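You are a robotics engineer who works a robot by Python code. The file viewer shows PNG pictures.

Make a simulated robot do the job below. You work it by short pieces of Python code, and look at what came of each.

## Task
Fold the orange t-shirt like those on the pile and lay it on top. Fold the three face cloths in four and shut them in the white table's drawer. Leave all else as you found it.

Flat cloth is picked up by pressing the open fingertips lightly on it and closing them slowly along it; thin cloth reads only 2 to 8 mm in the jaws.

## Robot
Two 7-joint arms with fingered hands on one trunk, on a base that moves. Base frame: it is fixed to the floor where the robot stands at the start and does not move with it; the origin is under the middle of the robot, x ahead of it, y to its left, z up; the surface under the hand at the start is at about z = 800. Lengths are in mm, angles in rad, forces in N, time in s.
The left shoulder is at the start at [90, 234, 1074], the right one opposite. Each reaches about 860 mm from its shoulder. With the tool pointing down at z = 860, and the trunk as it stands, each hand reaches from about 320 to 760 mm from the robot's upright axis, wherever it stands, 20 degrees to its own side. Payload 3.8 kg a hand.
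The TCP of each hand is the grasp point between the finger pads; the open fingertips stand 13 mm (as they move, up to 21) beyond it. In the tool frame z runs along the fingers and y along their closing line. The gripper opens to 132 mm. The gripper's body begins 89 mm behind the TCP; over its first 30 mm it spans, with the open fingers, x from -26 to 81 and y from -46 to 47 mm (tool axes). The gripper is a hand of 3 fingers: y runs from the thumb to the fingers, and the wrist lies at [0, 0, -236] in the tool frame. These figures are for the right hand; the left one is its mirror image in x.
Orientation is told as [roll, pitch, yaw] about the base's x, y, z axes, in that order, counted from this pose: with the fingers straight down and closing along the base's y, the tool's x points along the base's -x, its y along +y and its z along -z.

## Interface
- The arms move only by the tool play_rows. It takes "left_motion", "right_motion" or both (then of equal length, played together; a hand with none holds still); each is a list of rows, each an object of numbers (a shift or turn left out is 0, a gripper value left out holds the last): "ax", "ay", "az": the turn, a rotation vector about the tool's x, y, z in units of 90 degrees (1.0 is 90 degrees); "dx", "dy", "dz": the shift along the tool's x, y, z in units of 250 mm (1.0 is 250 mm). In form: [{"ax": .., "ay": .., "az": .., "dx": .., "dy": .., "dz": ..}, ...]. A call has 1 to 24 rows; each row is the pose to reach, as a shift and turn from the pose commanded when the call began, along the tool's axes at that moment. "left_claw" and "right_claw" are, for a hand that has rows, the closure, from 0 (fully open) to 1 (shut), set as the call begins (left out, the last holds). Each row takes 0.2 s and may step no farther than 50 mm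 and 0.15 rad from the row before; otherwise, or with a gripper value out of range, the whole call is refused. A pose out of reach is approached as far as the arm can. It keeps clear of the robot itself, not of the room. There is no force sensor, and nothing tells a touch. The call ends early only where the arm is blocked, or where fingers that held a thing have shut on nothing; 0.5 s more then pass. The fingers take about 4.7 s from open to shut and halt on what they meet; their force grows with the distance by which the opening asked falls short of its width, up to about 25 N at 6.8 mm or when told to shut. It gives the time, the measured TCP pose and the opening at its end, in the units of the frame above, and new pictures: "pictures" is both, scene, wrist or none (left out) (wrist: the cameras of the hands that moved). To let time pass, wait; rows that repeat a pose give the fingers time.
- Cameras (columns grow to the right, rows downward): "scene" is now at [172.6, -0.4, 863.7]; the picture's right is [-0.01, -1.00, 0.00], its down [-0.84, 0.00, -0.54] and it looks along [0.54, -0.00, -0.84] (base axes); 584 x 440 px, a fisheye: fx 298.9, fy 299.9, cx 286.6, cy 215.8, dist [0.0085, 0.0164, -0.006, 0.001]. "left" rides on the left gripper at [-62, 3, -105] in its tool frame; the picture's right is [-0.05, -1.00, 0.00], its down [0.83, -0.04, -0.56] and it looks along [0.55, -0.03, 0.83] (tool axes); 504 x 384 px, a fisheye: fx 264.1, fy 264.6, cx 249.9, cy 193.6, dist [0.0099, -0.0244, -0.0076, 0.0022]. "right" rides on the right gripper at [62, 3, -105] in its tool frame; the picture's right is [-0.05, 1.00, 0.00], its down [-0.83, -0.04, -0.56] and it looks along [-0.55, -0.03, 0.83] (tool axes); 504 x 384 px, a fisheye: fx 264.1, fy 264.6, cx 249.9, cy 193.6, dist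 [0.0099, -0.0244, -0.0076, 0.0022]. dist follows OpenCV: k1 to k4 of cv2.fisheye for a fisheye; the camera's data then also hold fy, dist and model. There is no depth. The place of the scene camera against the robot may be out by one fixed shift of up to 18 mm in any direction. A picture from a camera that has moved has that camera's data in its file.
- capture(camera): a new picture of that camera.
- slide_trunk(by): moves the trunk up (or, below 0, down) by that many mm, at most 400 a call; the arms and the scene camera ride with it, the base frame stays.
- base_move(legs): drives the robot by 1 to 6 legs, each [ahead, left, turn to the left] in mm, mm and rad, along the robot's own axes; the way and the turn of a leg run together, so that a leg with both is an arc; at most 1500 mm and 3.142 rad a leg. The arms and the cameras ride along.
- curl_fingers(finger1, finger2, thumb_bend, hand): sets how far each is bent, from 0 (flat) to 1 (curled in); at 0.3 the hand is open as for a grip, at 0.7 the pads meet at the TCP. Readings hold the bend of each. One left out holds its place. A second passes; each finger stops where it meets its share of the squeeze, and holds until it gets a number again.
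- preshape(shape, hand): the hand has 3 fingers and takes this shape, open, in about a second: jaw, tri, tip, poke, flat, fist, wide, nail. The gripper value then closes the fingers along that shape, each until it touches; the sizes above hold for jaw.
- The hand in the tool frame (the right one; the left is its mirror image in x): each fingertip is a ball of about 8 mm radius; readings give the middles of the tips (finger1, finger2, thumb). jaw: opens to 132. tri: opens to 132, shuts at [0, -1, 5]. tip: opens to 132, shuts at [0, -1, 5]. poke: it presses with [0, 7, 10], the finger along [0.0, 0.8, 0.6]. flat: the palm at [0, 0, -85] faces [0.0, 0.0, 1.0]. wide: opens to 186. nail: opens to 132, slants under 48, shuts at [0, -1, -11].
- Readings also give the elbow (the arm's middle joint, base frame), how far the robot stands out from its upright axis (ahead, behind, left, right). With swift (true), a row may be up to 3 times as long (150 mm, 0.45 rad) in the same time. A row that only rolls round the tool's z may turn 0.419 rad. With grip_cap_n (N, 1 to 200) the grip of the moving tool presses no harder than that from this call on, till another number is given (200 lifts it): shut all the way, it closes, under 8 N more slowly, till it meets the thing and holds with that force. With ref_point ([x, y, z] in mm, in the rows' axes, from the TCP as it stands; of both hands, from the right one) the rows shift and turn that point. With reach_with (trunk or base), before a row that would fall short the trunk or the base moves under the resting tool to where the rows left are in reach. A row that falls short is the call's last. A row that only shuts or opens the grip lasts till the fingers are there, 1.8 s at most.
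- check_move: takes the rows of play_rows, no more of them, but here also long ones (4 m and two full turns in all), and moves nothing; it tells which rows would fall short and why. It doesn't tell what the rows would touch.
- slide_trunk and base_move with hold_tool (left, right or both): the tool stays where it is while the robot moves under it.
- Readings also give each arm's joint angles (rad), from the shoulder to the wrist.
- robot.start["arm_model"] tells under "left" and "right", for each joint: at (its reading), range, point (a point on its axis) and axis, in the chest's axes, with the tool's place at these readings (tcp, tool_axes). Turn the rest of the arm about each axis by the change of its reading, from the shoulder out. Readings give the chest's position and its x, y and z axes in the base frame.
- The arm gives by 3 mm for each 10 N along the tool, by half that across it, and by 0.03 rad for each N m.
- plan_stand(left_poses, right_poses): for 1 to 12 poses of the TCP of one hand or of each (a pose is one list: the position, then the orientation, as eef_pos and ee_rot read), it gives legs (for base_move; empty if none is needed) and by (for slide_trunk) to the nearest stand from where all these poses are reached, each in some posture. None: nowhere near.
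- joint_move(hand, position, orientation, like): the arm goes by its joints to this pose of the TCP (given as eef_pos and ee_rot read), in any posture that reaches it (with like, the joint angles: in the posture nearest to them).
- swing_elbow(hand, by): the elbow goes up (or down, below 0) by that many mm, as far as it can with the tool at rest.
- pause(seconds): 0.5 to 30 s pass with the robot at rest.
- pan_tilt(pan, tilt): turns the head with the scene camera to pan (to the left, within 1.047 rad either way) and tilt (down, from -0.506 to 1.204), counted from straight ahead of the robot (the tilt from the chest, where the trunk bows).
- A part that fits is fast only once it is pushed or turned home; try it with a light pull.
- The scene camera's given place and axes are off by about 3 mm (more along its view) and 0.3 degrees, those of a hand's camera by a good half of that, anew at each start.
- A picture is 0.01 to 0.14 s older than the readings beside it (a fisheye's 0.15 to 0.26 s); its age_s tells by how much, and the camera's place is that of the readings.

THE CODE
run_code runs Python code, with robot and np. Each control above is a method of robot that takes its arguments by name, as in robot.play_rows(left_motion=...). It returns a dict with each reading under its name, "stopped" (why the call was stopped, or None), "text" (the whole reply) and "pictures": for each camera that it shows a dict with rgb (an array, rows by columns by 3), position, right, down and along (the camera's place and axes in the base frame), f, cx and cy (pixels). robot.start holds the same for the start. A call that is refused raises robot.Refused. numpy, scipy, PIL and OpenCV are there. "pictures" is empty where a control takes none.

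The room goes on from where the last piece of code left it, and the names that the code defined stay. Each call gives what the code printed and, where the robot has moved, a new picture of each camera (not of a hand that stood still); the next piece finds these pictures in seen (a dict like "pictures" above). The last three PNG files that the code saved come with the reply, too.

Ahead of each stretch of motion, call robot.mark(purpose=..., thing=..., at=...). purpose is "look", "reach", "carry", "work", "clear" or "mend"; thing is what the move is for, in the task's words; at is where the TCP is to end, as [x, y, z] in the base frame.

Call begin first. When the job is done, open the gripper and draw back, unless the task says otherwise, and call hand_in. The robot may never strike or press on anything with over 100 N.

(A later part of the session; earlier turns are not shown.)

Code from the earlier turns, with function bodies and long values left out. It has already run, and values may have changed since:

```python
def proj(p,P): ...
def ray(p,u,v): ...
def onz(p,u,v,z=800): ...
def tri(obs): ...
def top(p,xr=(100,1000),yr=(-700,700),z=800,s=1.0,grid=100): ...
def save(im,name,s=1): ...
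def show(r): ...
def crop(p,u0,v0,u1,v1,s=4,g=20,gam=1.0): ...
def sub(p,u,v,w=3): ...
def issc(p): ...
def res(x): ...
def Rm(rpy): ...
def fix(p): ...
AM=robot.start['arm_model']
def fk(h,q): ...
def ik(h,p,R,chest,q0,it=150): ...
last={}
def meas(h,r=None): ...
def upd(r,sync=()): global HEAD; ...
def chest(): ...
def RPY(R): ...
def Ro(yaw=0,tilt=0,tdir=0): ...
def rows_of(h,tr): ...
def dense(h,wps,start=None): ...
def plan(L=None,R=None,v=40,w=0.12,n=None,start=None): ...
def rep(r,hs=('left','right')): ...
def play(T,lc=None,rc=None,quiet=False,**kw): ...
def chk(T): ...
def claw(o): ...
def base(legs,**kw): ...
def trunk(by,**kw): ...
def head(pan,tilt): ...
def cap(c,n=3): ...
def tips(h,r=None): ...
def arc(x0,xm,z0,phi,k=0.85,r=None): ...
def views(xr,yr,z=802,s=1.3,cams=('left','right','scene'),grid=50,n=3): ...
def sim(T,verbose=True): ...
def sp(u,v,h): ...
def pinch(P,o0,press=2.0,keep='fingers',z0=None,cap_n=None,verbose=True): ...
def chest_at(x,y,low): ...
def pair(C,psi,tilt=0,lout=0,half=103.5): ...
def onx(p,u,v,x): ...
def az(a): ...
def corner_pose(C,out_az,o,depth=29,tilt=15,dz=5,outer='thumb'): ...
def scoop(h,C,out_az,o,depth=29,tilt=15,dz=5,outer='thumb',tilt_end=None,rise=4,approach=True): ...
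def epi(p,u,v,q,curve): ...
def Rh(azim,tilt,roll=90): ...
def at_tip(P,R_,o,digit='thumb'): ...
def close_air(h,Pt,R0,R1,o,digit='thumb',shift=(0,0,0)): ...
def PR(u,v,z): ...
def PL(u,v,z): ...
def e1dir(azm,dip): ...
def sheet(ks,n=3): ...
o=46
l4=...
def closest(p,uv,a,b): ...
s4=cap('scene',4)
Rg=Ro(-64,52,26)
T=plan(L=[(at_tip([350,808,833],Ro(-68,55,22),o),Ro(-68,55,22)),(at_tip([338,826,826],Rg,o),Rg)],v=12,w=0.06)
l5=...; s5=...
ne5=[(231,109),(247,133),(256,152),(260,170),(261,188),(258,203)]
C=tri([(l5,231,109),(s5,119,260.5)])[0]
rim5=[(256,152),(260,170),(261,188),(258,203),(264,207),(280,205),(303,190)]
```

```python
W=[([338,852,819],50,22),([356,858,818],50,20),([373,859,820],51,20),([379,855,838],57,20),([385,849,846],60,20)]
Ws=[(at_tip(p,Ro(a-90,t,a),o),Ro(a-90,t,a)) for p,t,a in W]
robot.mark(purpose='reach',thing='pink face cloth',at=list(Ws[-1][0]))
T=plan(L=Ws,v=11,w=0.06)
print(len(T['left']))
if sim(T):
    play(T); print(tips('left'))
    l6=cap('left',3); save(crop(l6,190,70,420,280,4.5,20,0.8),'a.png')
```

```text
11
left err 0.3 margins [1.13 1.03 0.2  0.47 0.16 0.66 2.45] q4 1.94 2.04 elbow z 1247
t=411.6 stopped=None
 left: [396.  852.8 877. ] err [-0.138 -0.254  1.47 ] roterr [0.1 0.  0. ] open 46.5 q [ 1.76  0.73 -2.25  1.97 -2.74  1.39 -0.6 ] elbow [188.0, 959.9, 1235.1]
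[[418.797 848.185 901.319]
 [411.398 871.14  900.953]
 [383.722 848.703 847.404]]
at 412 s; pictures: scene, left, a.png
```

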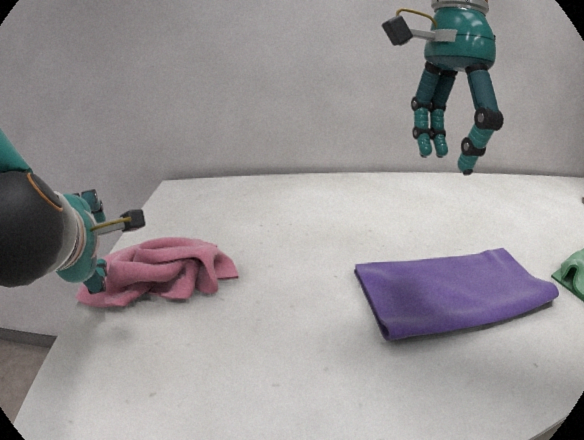

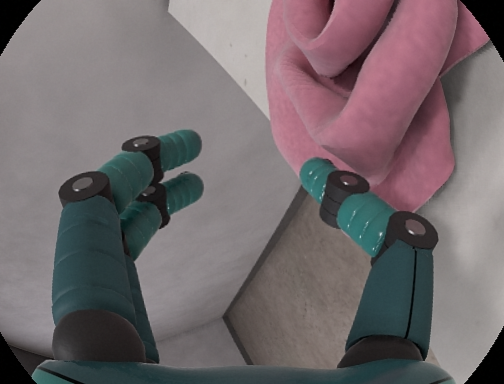

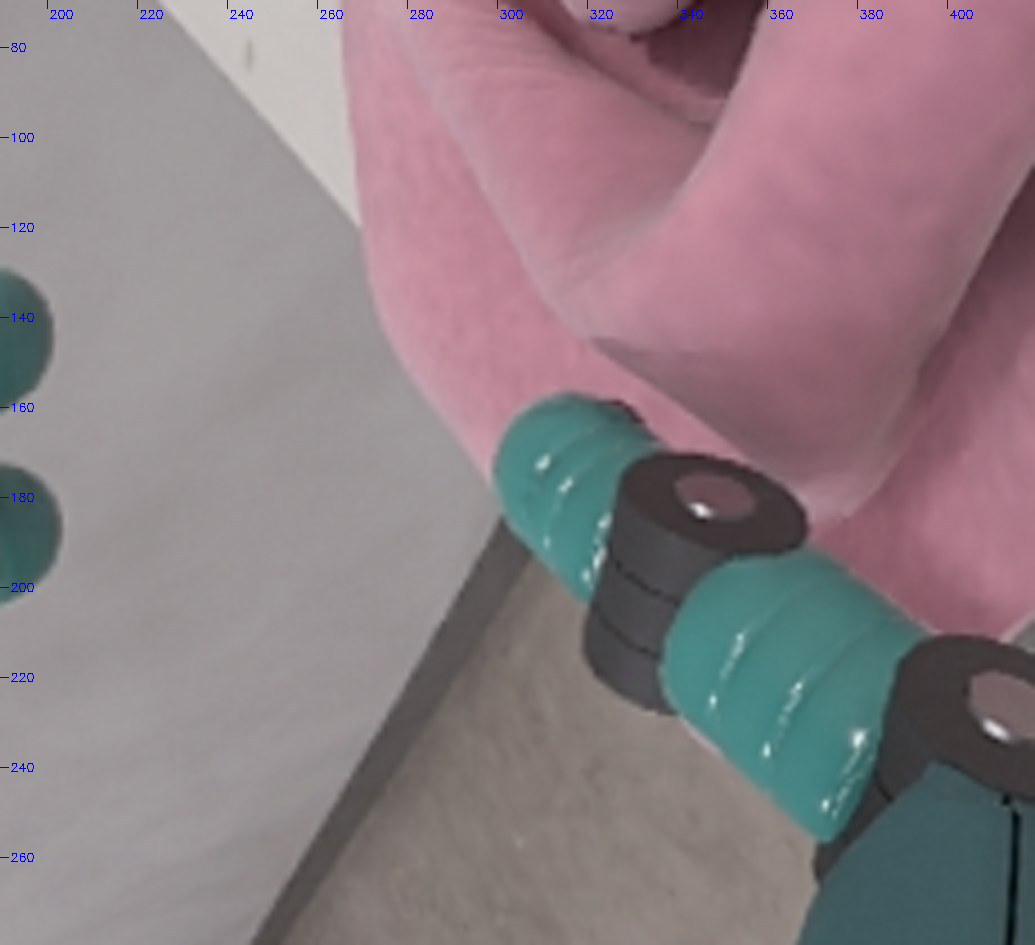

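```python
s6=cap('scene',5); save(crop(s6,50,200,260,330,5.5,10,0.8),'a.png'); save(l6['rgb'],'b.png',2)
```

```text
at 412 s; pictures: a.png, b.png
```

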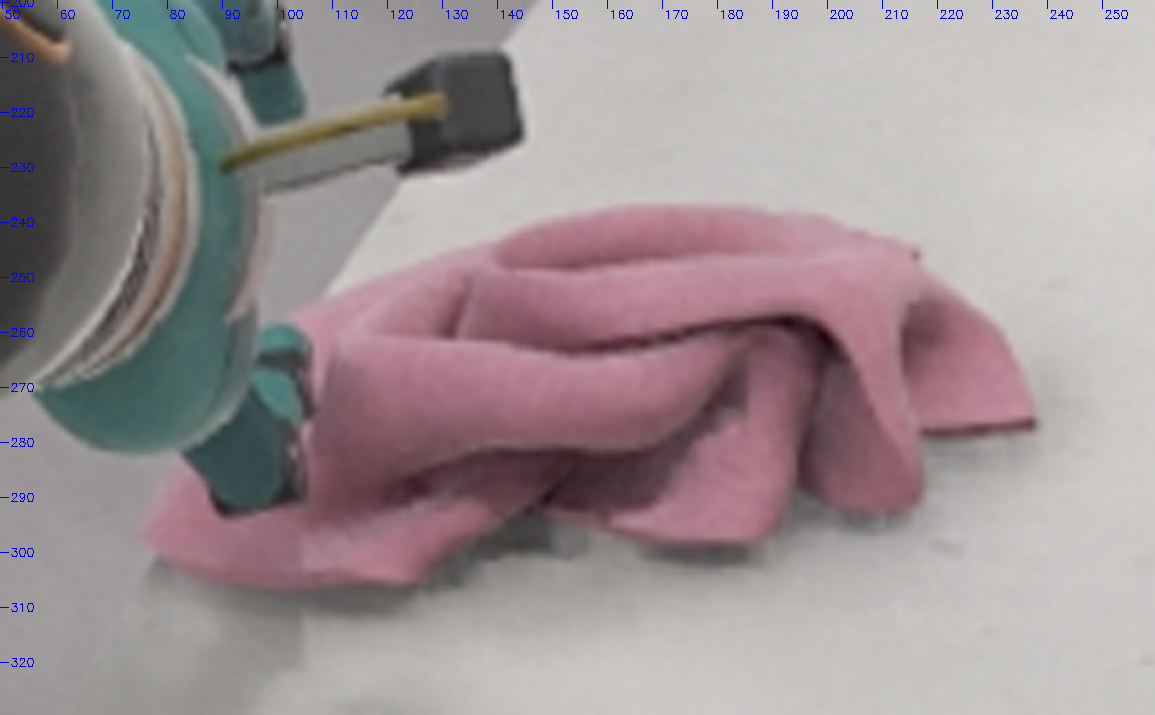

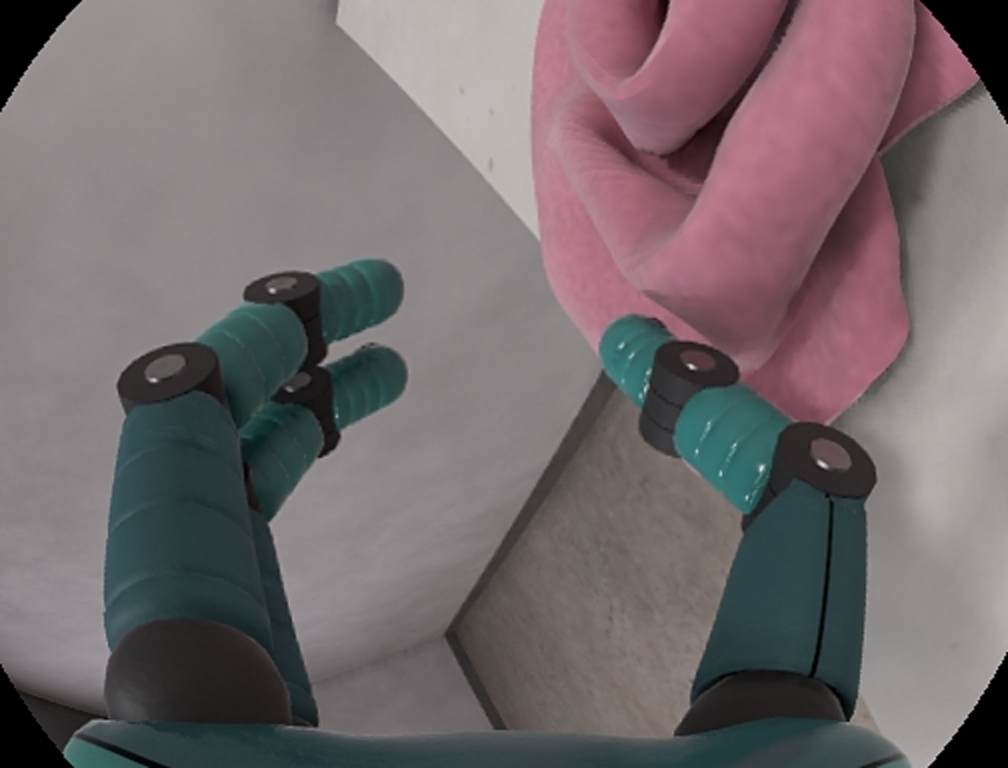

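```python
print('table edge',[onz(l6,*uv,800).round() for uv in [(175,18),(220,65),(265,116)]],onz(s6,77,300,800).round(),onz(s6,60,325,800).round())
Rg=Rh(-35,62,90)
robot.mark(purpose='reach',thing='pink face cloth',at=[300,985,805])
T=plan(L=[((365,870,915),Ro(-62,56,10)),((320,960,895),Ro(-46,56,-20)),((300,988,812),Rg)],v=30,w=0.1)
print(len(T['left']),sim(T)); print(chk(T)['text'])
```

```text
table edge [array([822., 899., 800.]), array([600., 898., 800.]), array([492., 897., 800.])] [355. 898. 800.] [302. 901. 800.]
left err 31.9 margins [0.88 1.04 0.02 0.26 0.02 0.62 1.25] q4 1.77 2.26 elbow z 1008
17 False
left hand would fall short: row 5, 6, 7, 8, 9, 10, 11, 12, 13, 14, 15, 16, 17 (row 5: joint 3, 5 at its end (1 is at the shoulder); short by 8.0 mm and 0.052 rad; another posture of the arm reaches the last pose; with reach_with the robot looks for a place from which the rows are in reach)
left fingertips at the last pose, as now bent (base frame): [[326.0, 1007.0, 821.0], [317.0, 1014.0, 800.0], [284.0, 959.0, 811.0]]
left hand would fall short: row 5, 6, 7, 8, 9, 10, 11, 12, 13, 14, 15, 16, 17 (row 5: joint 3, 5 at its end (1 is at the shoulder); short by 8.0 mm and 0.052 rad; another posture of the arm reaches the last pose; with reach_with the robot looks for a place from which the rows are in reach)
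left fingertips at the last pose, as now bent (base frame): [[326.0, 1007.0, 821.0], [317.0, 1014.0, 800.0], [284.0, 959.0, 811.0]]
at 412 s; pictures: scene
```

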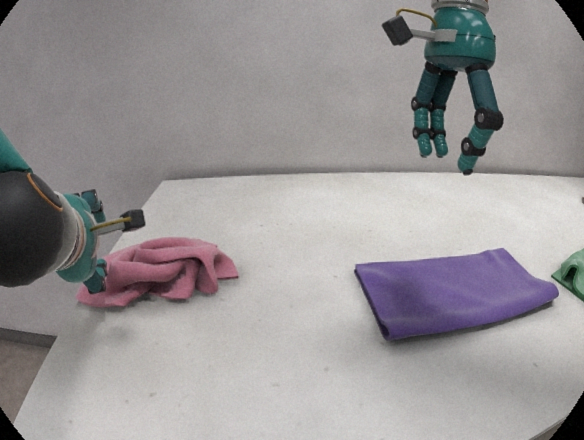

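```python
lo,hi=np.array(AM['left']['range']).T
for azm,tl in ((-35,65),(-45,65),(-55,60)):
  for seed in ([1.2,0.9,-1.2,1.9,-2.2,0.8,1.0],[0.6,0.9,-0.8,1.9,-1.8,0.8,1.0],[0.6,0.7,-0.8,1.9,0.5,-0.8,-2.0]):
    q,e,el=ik('left',np.array([375,940,752.]),Rh(azm,tl,90),chest(),np.array(seed),200); print(azm,tl,round(e,1),q.round(2),el.round())
for name,W in dict(
  a=[((365,870,925),Ro(-55,40,0)),((335,950,915),Ro(-45,35,-50)),((320,1000,830),Rh(-50,55,90))],
  b=[((370,860,930),Ro(-60,35,10)),((350,930,930),Ro(-50,25,-55)),((330,1005,830),Rh(-55,55,90))],
  ).items():
    T=plan(L=W,v=30,w=0.1); print(name,len(T['left']),sim(T)); print(chk(T)['text'][:200])
```

```text
-35 65 0.0 [ 0.45  1.1  -0.94  1.44 -2.84 -0.23 -0.83] [ -29. 1137. 1030.]
-35 65 0.3 [ 0.44  1.1  -0.93  1.44 -2.84 -0.23 -0.83] [ -29. 1137. 1030.]
-35 65 0.1 [ 0.24  0.9  -0.48  1.42 -0.96  0.33 -2.98] [ -69. 1110.  974.]
-45 65 0.2 [ 0.64  1.13 -1.21  1.28 -2.84 -0.48 -0.78] [   8. 1133. 1055.]
-45 65 0.2 [ 0.74  1.15 -1.38  1.29 -2.62 -0.51 -0.92] [  22. 1132. 1070.]
-45 65 0.2 [ 0.24  0.66 -0.09  1.26 -1.33  0.83 -2.98] [ -64. 1060.  929.]
-55 60 0.0 [ 0.9   1.13 -1.57  1.16 -2.84 -0.65 -0.71] [  53. 1120. 1088.]
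-55 60 4.4 [ 0.35  0.57  0.08  1.17 -1.57  1.15 -2.98] [ -31. 1039.  925.]
-55 60 4.4 [ 0.35  0.57  0.08  1.17 -1.57  1.15 -2.98] [ -31. 1039.  925.]
left err 0.2 margins [0.87 0.96 0.04 0.36 0.12 0.63 0.02] q4 1.56 2.16 elbow z 1090
a 19 True
every row is in reach
left fingertips at the last pose, as now bent (base frame): [[351.0, 1011.0, 838.0], [342.0, 1022.0, 818.0], [297.0, 977.0, 829.0]]
every row is in reach
left fingertips at the last pose, as now bent (base frame): [[351.0, 1011.0, 838.0], [342.0, 1022.0, 818.0], [297.0, 977.0, 829.0]]
left err 0.3 margins [0.95 1.   0.32 0.42 0.13 0.64 0.02] q4 1.43 2.09 elbow z 1062
b 21 True
every row is in reach
left fingertips at the last pose, as now bent (base frame): [[361.0, 1014.0, 838.0], [354.0, 1025.0, 818.0], [305.0, 984.0, 829.0]]
every row is in reach
left fingertips at the last pose, as now bent (base frame): [[361.0, 1014.0, 838.0], [354.0, 1025.0, 818.0], [305.0, 984.0, 829.0]]
at 412 s; pictures: scene
```

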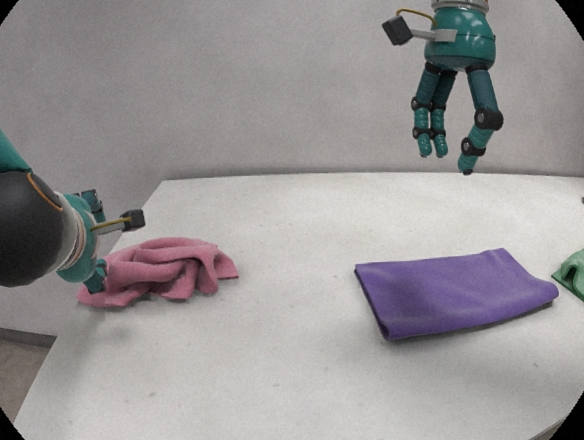

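```python
T=plan(L=[((370,860,925),Ro(-60,37,10)),((345,930,920),Ro(-52,27,-50)),((325,995,825),Rh(-48,50,80))],v=32,w=0.1)
if sim(T):
    play(T); print(tips('left'))
    l7=cap('left',4); s7=cap('scene',4); save(l7['rgb'],'a.png',2); save(crop(s7,0,200,200,400,5,10,0.8),'b.png')
```

```text
left err 0.2 margins [0.94 0.99 0.26 0.41 0.13 0.64 0.02] q4 1.61 2.1 elbow z 1111
t=416.6 stopped=None
 left: [324.8 994.7 826.2] err [-0.2 -0.3  1.2] roterr [0.2 0.1 0. ] open 46.5 q [ 0.4   1.4  -0.74  1.62 -0.82  0.5  -3.  ] elbow [-56.0, 1177.8, 1117.7]
[[ 355.948 1002.583  836.204]
 [ 349.396 1016.286  817.465]
 [ 300.661  974.355  819.356]]
at 417 s; pictures: scene, left, a.png, b.png
```

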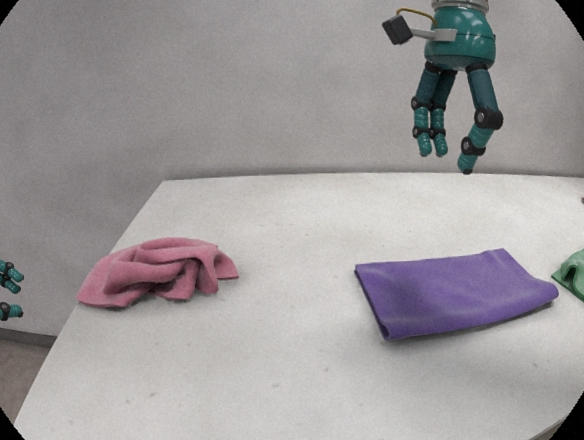

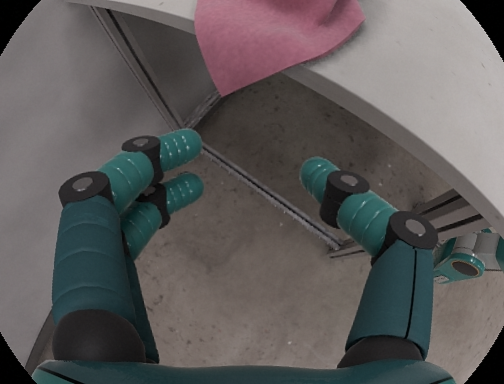

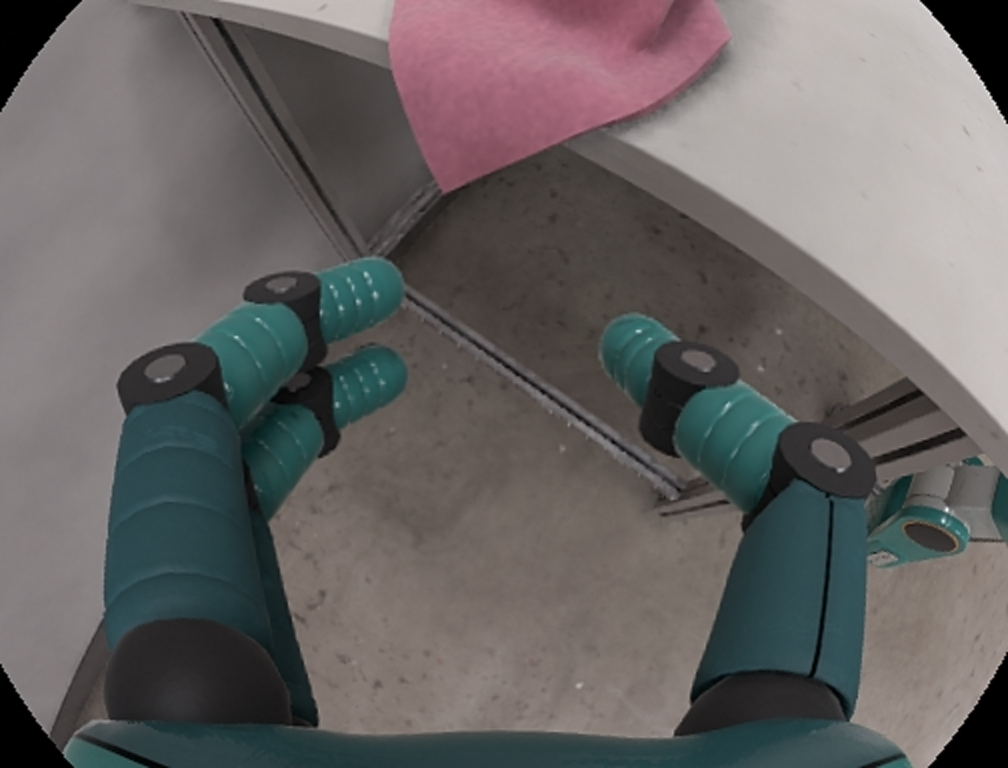

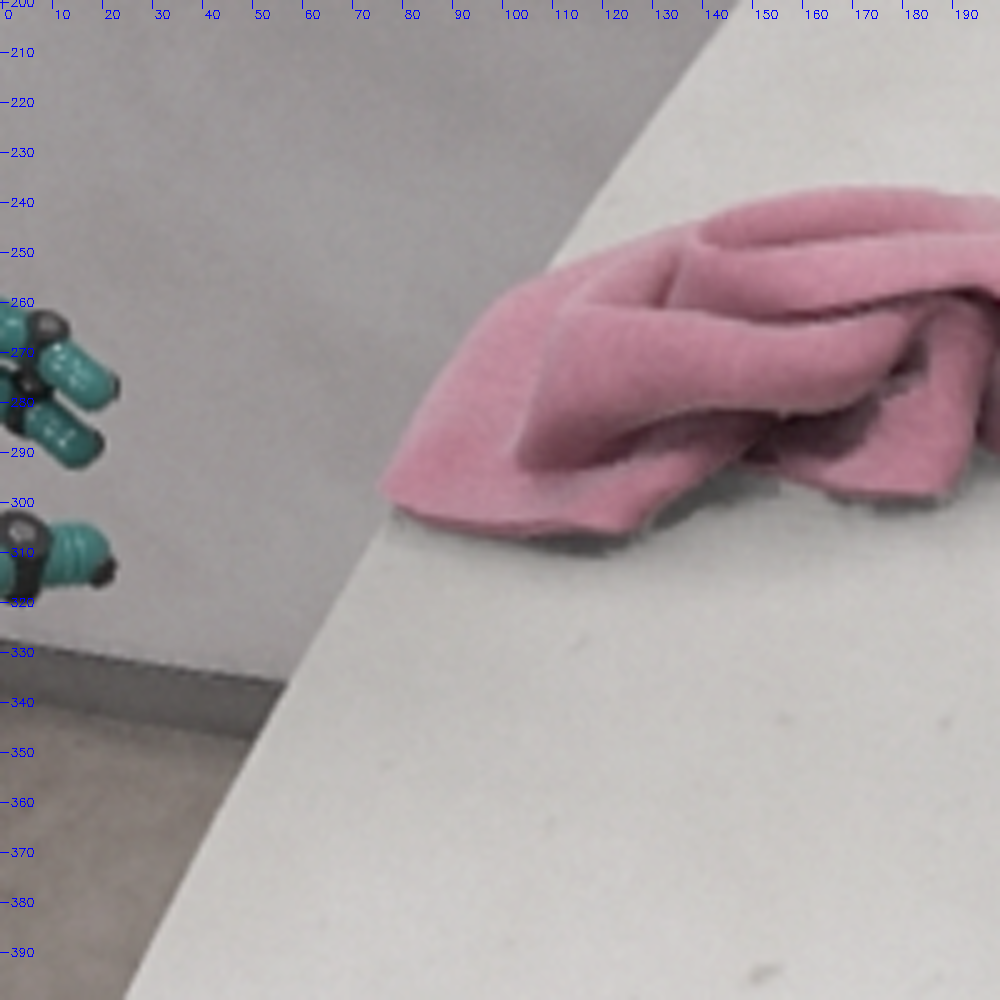

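```python
H=onz(l7,365,19,803); E1=onz(l7,300,63,805); print(H,onz(l7,335,48,804),E1,onz(l7,283,72,805))
print('table edge',[onz(l7,*uv,800).round() for uv in [(300,65),(400,120),(150,10),(190,20)]],'under',[ (l7['position']+ray(l7,*uv)*(899-l7['position'][1])/ray(l7,*uv)[1]).round() for uv in [(283,73),(400,145),(190,33)]])
d=ray(l7,222,96)
for t in range(160,250,10):
    X=l7['position']+t*d; print(t,X.round(),'from E1',np.linalg.norm(X-E1).round(),'scene',proj(s7,X)[0].round(),'l6',proj(l6,X)[0].round())
sil=[(76,297),(80,290),(86,277),(93,266),(100,259),(110,253),(125,247)]
print([epi(l7,*uv,s7,sil) for uv in [(210,72),(198,42),(195,20),(198,0)]])
print([epi(l7,*uv,s7,[(76,297),(79,301),(90,304),(100,305)]) for uv in [(250,85),(270,77),(283,72),(300,63)]])
```

```text
[340.245 814.217 803.   ] [342.487 871.735 804.   ] [354.143 903.027 805.   ] [358.826 917.131 805.   ]
table edge [array([355., 900., 800.]), array([277., 897., 800.]), array([529., 901., 800.]), array([468., 900., 800.])] under [array([371., 899., 780.]), array([266., 899., 778.]), array([476., 899., 780.])]
160 [373. 961. 816.] from E1 62.0 scene [ 47. 282.] l6 [296. 266.]
170 [378. 957. 808.] from E1 59.0 scene [ 52. 284.] l6 [302. 256.]
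180 [383. 953. 800.] from E1 58.0 scene [ 57. 286.] l6 [307. 246.]
190 [388. 950. 792.] from E1 59.0 scene [ 62. 289.] l6 [313. 236.]
200 [393. 946. 784.] from E1 62.0 scene [ 67. 291.] l6 [318. 227.]
210 [398. 942. 777.] from E1 65.0 scene [ 72. 292.] l6 [323. 218.]
220 [403. 939. 769.] from E1 71.0 scene [ 77. 294.] l6 [327. 209.]
230 [408. 935. 761.] from E1 77.0 scene [ 81. 296.] l6 [332. 200.]
240 [413. 931. 753.] from E1 84.0 scene [ 86. 298.] l6 [336. 192.]
[(array([421.9, 929.3, 779.2]), np.float64(0.0)), (array([443.1, 916.4, 794.7]), np.float64(0.1)), (array([459.1, 900.9, 803.5]), np.float64(0.1)), (array([477.4, 877.5, 807.1]), np.float64(0.1))]
[(array([402.3, 905.3, 748.9]), np.float64(0.1)), (array([372.8, 913.4, 787. ]), np.float64(0.0)), (array([371. , 898.4, 780.2]), np.float64(0.0)), (array([361.9, 888.4, 788. ]), np.float64(0.0))]
at 417 s; pictures: none, as the robot has not moved
```

```python
Rg=Rh(-47,78,192); o=56
F=np.array([402,919,779.])
pre=at_tip(F+50*az(135)+[0,0,-26],Rg,o,'fingers'); print(pre)
robot.mark(purpose='reach',thing='pink face cloth',at=list(pre))
T=plan(L=[(pre+[-25,25,22],Rh(-48,64,140)),(pre,Rg)],v=25,w=0.12)
print(len(T['left']))
if sim(T):
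    play(T,lc=claw(o)); print(tips('left'))
    l8=cap('left',4); save(l8['rgb'],'a.png',2)
```

```text
[374.255 957.321 788.858]
21
left err 0.3 margins [1.51 1.18 1.82 0.91 2.04 1.26 0.02] q4 1.15 1.61 elbow z 1008
t=421.1 stopped=None
 left: [374.1 957.2 789.4] err [-0.155 -0.121  0.542] roterr [-0.   0.1 -0.2] open 55.7 q [ 0.39  0.98 -0.68  1.14 -0.15  0.76 -1.92] elbow [-34.0, 1119.1, 1001.1]
[[374.902 962.176 751.344]
 [359.328 945.315 755.963]
 [387.004 954.048 824.54 ]]
at 421 s; pictures: scene, left, a.png
```

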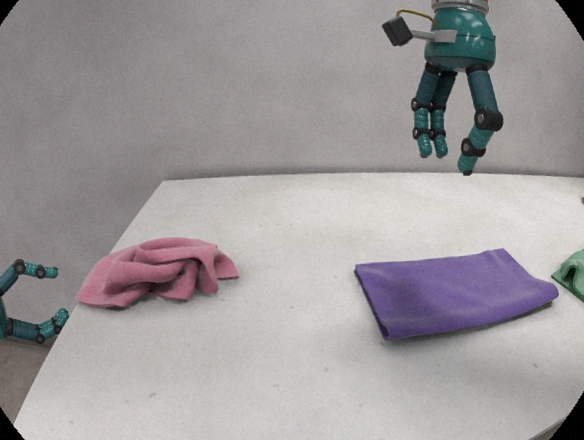

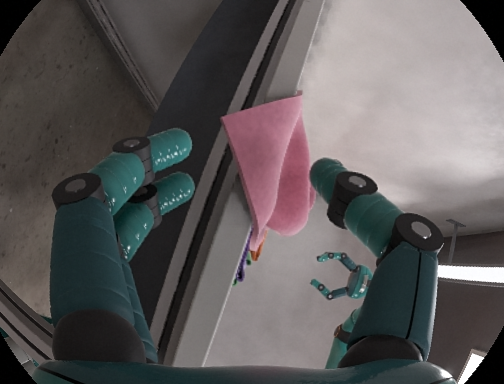

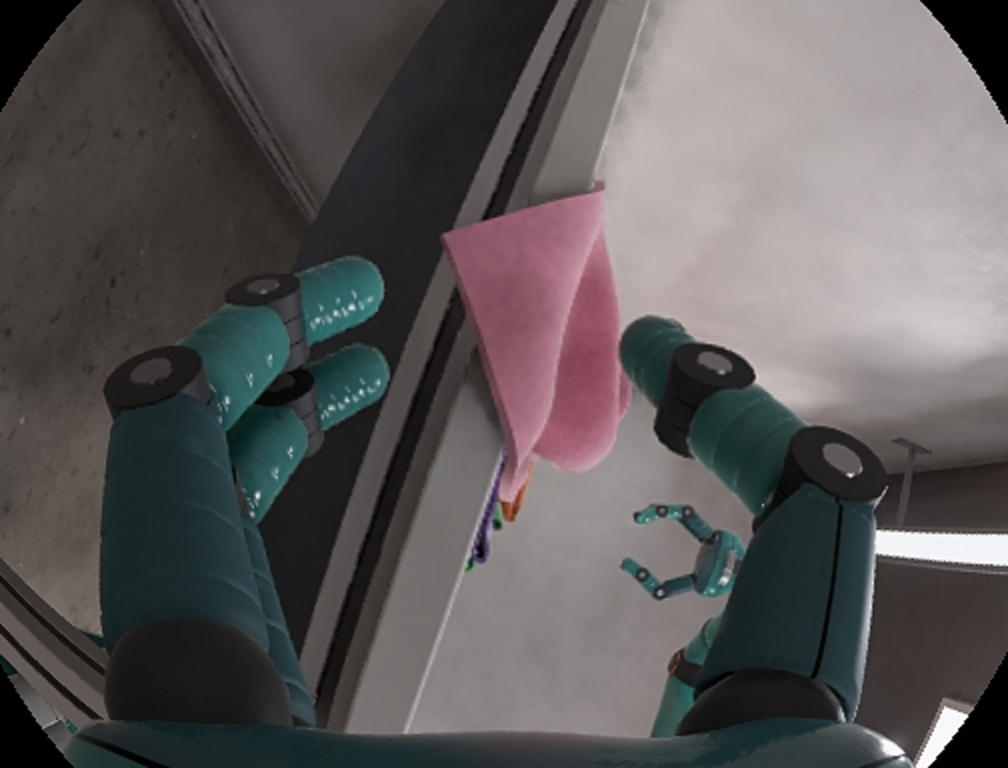

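```python
C,e=tri([(l8,221.5,118),(l7,222,96)]); print(C,e)
print('near',[epi(l8,*uv,l7,[(222,96),(250,85),(283,72),(300,63),(335,48)]) for uv in [(230,145),(239,172),(247,200),(254,222)]])
print('far',[epi(l8,*uv,l7,[(222,96),(210,72),(198,42),(195,20)]) for uv in [(240,112),(260,106),(280,100)]])
print('table side',[ (l8['position']+ray(l8,*uv)*(899-l8['position'][1])/ray(l8,*uv)[1]).round() for uv in [(235,280),(198,280),(318,30),(292,30)]])
print(l8['position'])
```

```text
[408.576 934.791 760.602] [0.08527965828443794, 0.08527965828450154]
near [(array([396.1, 929.4, 770.5]), np.float64(0.2)), (array([383.8, 923.4, 780.4]), np.float64(0.1)), (array([370.7, 915.5, 790.2]), np.float64(0.2)), (array([360.1, 907.1, 798.8]), np.float64(0.2))]
far [(array([418.3, 930.2, 768.7]), np.float64(0.3)), (array([429.7, 924.5, 778.2]), np.float64(0.2)), (array([444.4, 915.4, 788.7]), np.float64(0.1))]
table side [array([320., 899., 800.]), array([311., 899., 776.]), array([546., 899., 799.]), array([534., 899., 777.])]
[ 346.1 1075.5  795.8]
at 421 s; pictures: none, as the robot has not moved
```

```python
Rg=Rh(-44,80,212)
W=[([388,931,748],Rh(-46,79,202)),([403,919,756],Rg),([405,919.5,776],Rg)]
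Ws=[(at_tip(p,R,o,'fingers'),R) for p,R in W]
robot.mark(purpose='reach',thing='pink face cloth',at=list(Ws[-1][0]))
T=plan(L=Ws,v=12,w=0.07)
ft=lambda p,R:[(p+R@np.array(t)).round().tolist() for t in ([-12,o/2+8.5,4.5],[12,o/2+8.5,4.5],[0,-o/2-8.5,4.5])]
print(ft(*Ws[-1]),ft(*Ws[-2]))
if sim(T):
    play(T); print(tips('left'))
    l9=cap('left',3); save(crop(l9,110,60,400,300,3.6,20,0.8),'a.png')
```

```text
[[411.0, 928.0, 770.0], [399.0, 911.0, 782.0], [440.0, 940.0, 837.0]] [[409.0, 927.0, 750.0], [397.0, 911.0, 762.0], [438.0, 939.0, 817.0]]
left err 0.3 margins [1.54 1.29 1.82 1.   2.72 1.25 1.09] q4 1.04 1.13 elbow z 989
t=423.6 stopped=None
 left: [419.2 933.  808.7] err [0.085 0.242 1.435] roterr [ 0.3 -0.   0. ] open 55.7 q [ 0.49  0.94 -0.74  1.13 -0.06  0.66 -1.6 ] elbow [-6.1, 1107.0, 1000.9]
[[411.706 927.673 771.429]
 [400.04  911.292 783.418]
 [439.125 940.568 839.636]]
at 424 s; pictures: scene, left, a.png
```

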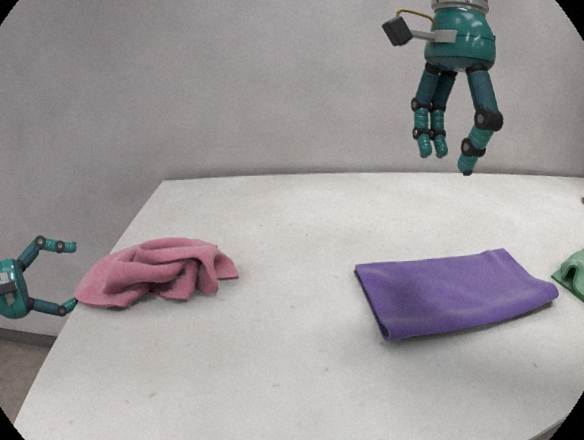

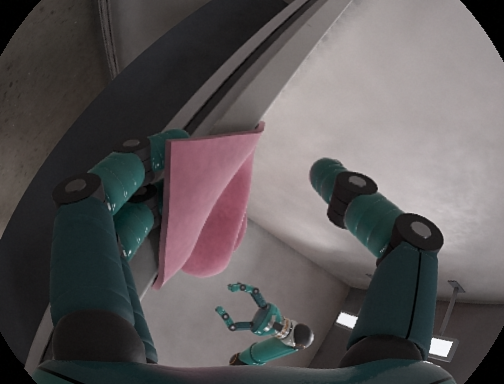

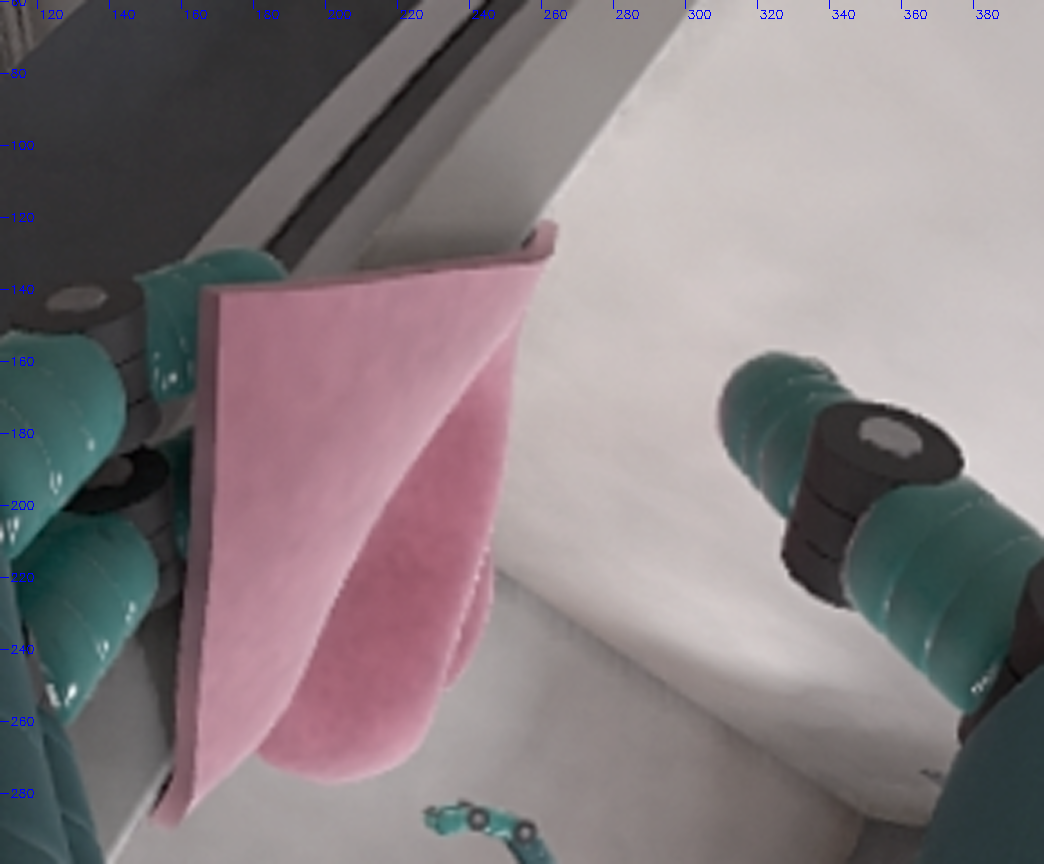

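```python
r=close_air('left',np.array([405,919.5,776]),Rg,Rg,o,'fingers',(-2,0,6))
ftp=np.array(r['left_fingertips']); assert ftp[2,1]<ftp[:2,1].mean()-8
PLh=np.array([405,700,1240.]); RlH=Ro(-8,30,-8)
robot.mark(purpose='carry',thing='pink face cloth',at=list(PLh))
T=plan(L=[((405,925,850),Rh(-44,72,195)),((405,860,990),Ro(25,52,-40)),((405,760,1150),Ro(5,38,-20)),(PLh,RlH)],
       R=[((336,425,1000),Ro(-92,5,58)),((345,450,1005),Ro(-100,25,58)),((355,490,1010),Ro(-113,48,58)),((365,530,1012),Rh(58,66,-90))],v=36,w=0.1)
print(len(T['left']))
if sim(T):
    play(T); head(0,0.1); robot.pause(seconds=1.5)
    V={c:cap(c,2) for c in ('scene','right','left')}
    save(V['scene']['rgb'],'a.png',2); print(last['left_fingertips'])
```

```text
t=426.4 stopped=None
 left: [403.9 924.8 790.6] err [ 0.058 -0.149  0.72 ] roterr [ 0.3 -0.   0. ] open 0.0 q [ 0.44  0.92 -0.72  1.15 -0.07  0.65 -1.64] elbow [-17.2, 1103.0, 990.2]
[[-12.6, 3.7, 5.9], [12.1, 2.8, 6.0], [0.2, -11.2, 4.6]]
24
left err 0.3 margins [0.37 1.1  0.04 0.55 1.19 0.98 1.35] q4 1.17 1.96 elbow z 993
right err 0.3 margins [1.35 1.23 1.23 0.52 1.14 0.49 1.63] q4 1.68 2.0 elbow z 1162
t=432.6 stopped=None
 left: [ 405.2  699.2 1240.9] err [ 0.2 -0.8  0.9] roterr [ 0.   0.1 -0.2] open 0.0 q [ 2.03  0.87 -1.2   1.49 -1.58  1.57 -0.61] elbow [152.0, 963.9, 1349.0]
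 right: [ 364.6  531.2 1012.1] err [-0.4  1.2  0.1] roterr [ 0.1 -0.  -0. ] open 44.5 q [ 1.09  1.27 -1.12  2.    1.58 -0.26  1.4 ] elbow [59.9, 123.1, 1161.1]
[[-11.6, 1.1, 4.6], [12.3, 0.6, 6.1], [-0.3, -8.8, 3.9]]
at 438 s; pictures: scene, right, left, a.png
```

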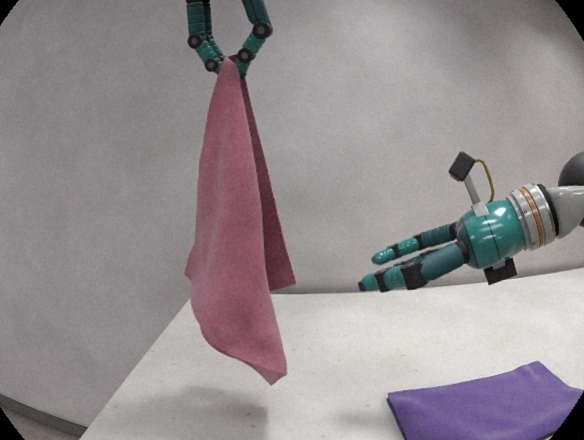

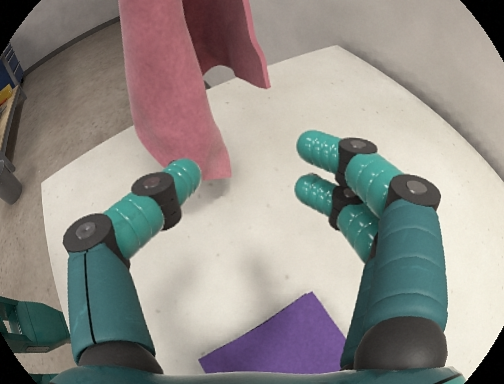

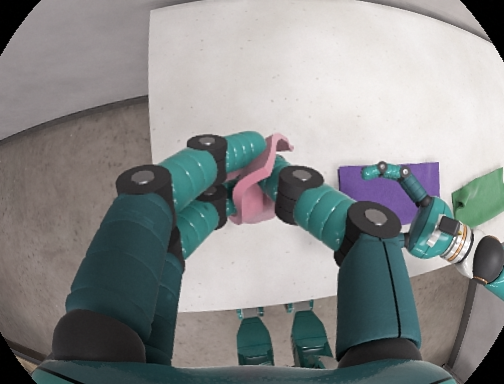

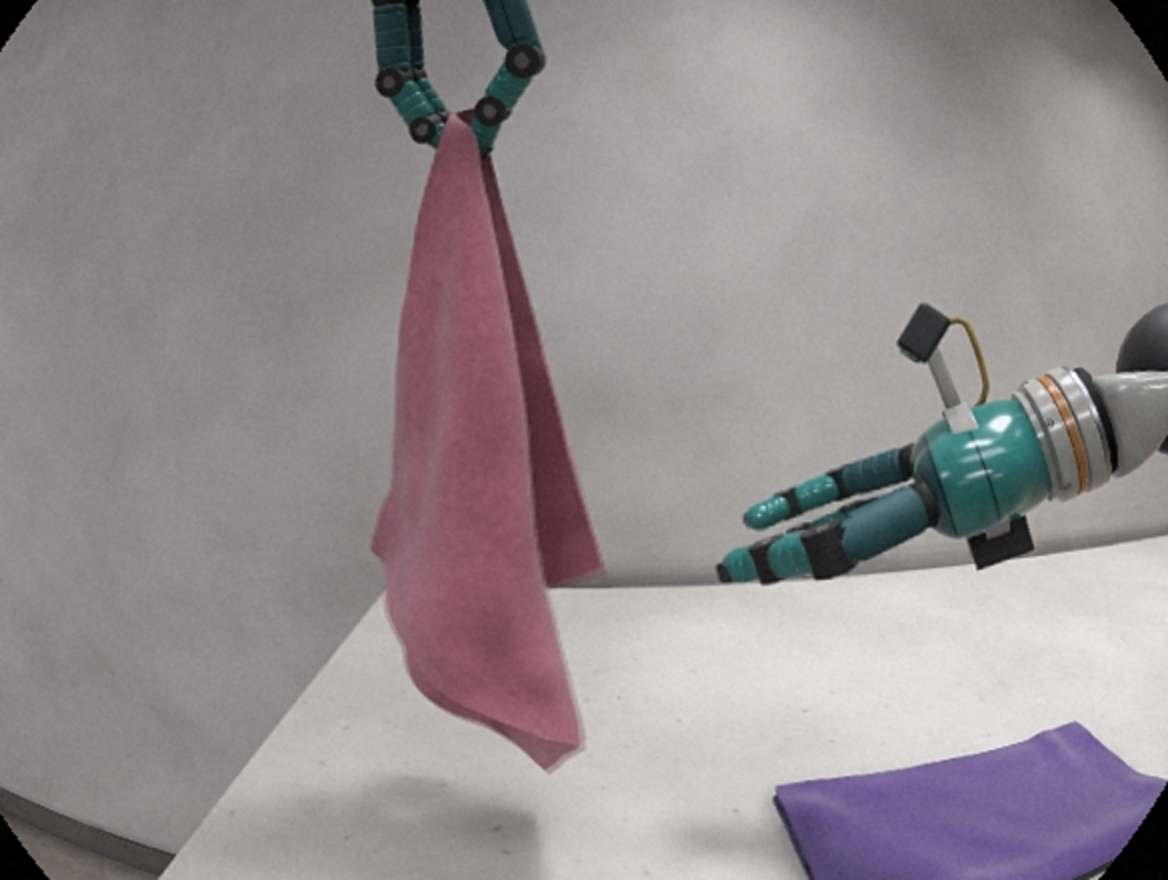

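```python
V={c:cap(c,3) for c in ('scene','right')}
s,r_=V['scene'],V['right']
save(crop(s,240,200,330,320,8,10,0.8),'a.png'); save(crop(r_,180,0,290,110,8,10,0.8),'b.png')
```

```text
at 438 s; pictures: a.png, b.png
```

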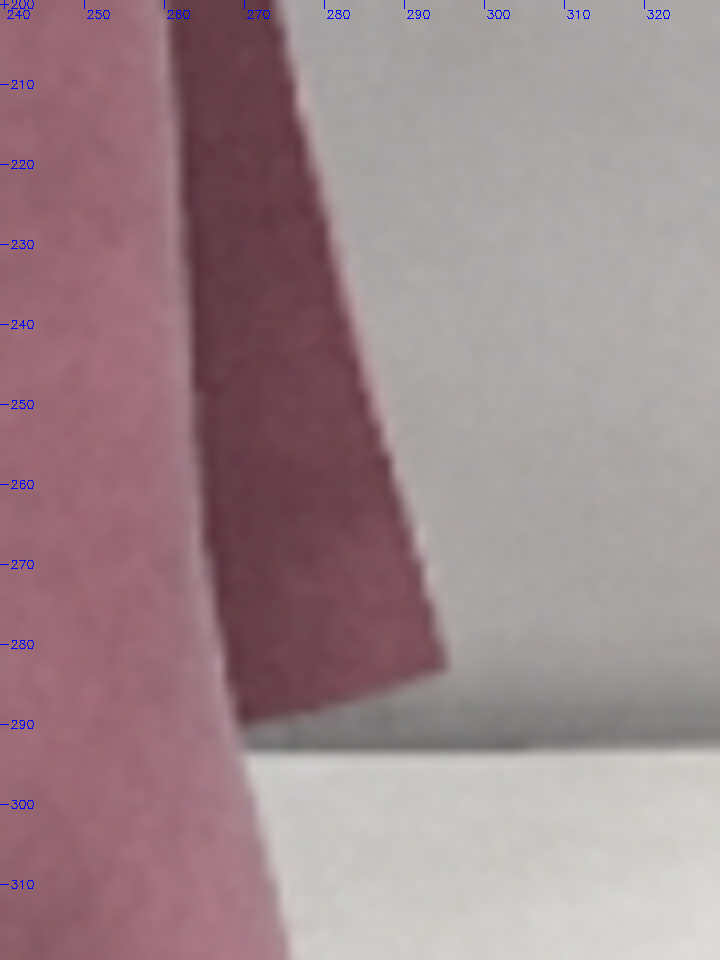

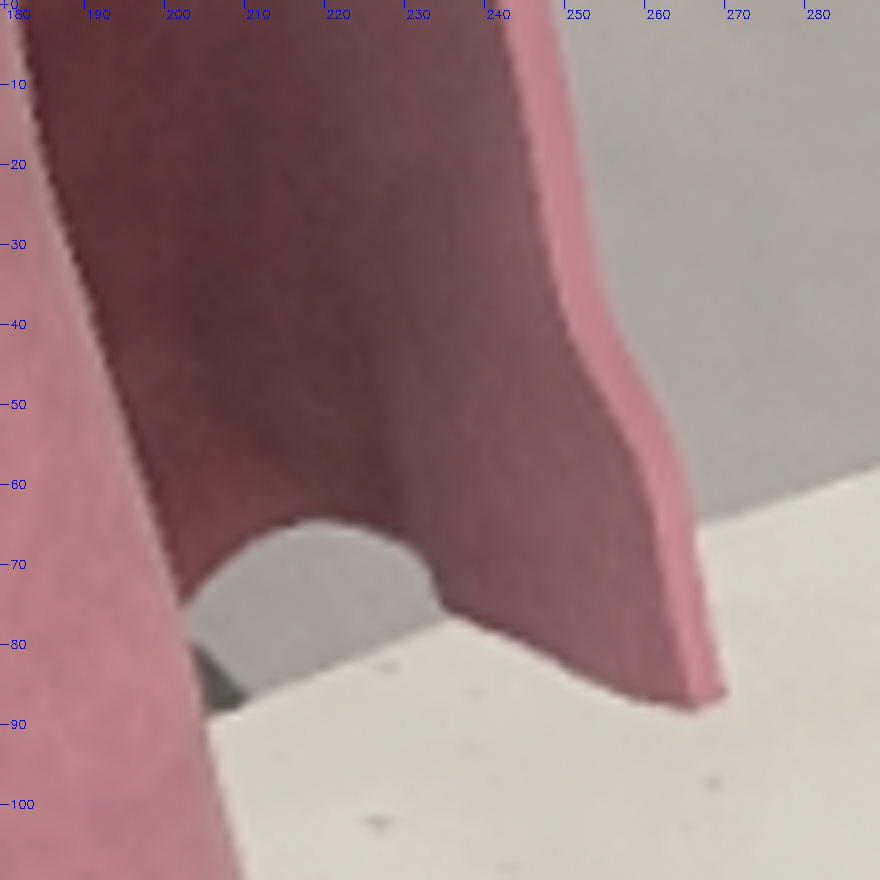

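```python
A2,e=tri([(s,295,283),(r_,268,87)]); print(A2,e,np.linalg.norm(A2-PLh))
u1=epi(s,288,255,r_,[(268,87),(263,62),(254,42),(247,10)]); u2=epi(s,275,289,r_,[(268,87),(255,85),(236,76),(230,67)])
print(u1,u2)
d1=(u1[0]-A2)/np.linalg.norm(u1[0]-A2); d2=(u2[0]-A2)/np.linalg.norm(u2[0]-A2); print(d1,d2,d1@d2,np.degrees(np.arctan2(d2[1],d2[0])))
G=A2+19*d1+19*d2; print(G)
Rg=Rh(72,72,-90); o=44
T=plan(R=[(G-55*d2,Rh(68,70,-90)),(G-3*Rg[:,2],Rg)],v=22,w=0.08); print(sim(T))
```

```text
[444.437 624.771 975.436] [2.642583946981804, 2.64258394698169] 277.86481708815415
(array([ 440.7,  632.8, 1012. ]), np.float64(0.3)) (array([456.5, 650.4, 960.3]), np.float64(0.1))
[-0.099  0.213  0.972] [ 0.376  0.798 -0.471] -0.32503466438499423 64.79573389150497
[449.686 643.988 984.948]
right err 0.3 margins [1.88 1.09 1.46 0.54 0.79 1.37 1.68] q4 1.35 1.97 elbow z 1059
True
at 438 s; pictures: none, as the robot has not moved
```

```python
G=np.array([450,646,989.])
robot.mark(purpose='reach',thing='pink face cloth',at=list(G))
T=plan(R=[(G-55*az(66)+[0,0,10],Rh(68,70,-90)),(G-3*Rg[:,2],Rg)],v=22,w=0.08)
play(T); print(tips('right'))
V={c:cap(c,2) for c in ('scene','right')}
save(crop(V['right'],120,40,360,260,4,20,0.7),'a.png'); save(crop(V['scene'],200,200,400,360,4.5,20,0.7),'b.png')
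```

```text
t=441.0 stopped=None
 right: [449.7 642.8 991.1] err [ 0.582 -0.486  1.173] roterr [-0.2 -0.1 -0.1] open 44.5 q [ 1.07  0.69 -0.84  1.35  2.05 -0.64  0.57] elbow [140.1, 251.0, 1060.9]
[[ 480.161  641.457 1001.018]
 [ 478.981  634.419  978.288]
 [ 421.041  655.53   989.222]]
at 441 s; pictures: scene, right, a.png, b.png
```

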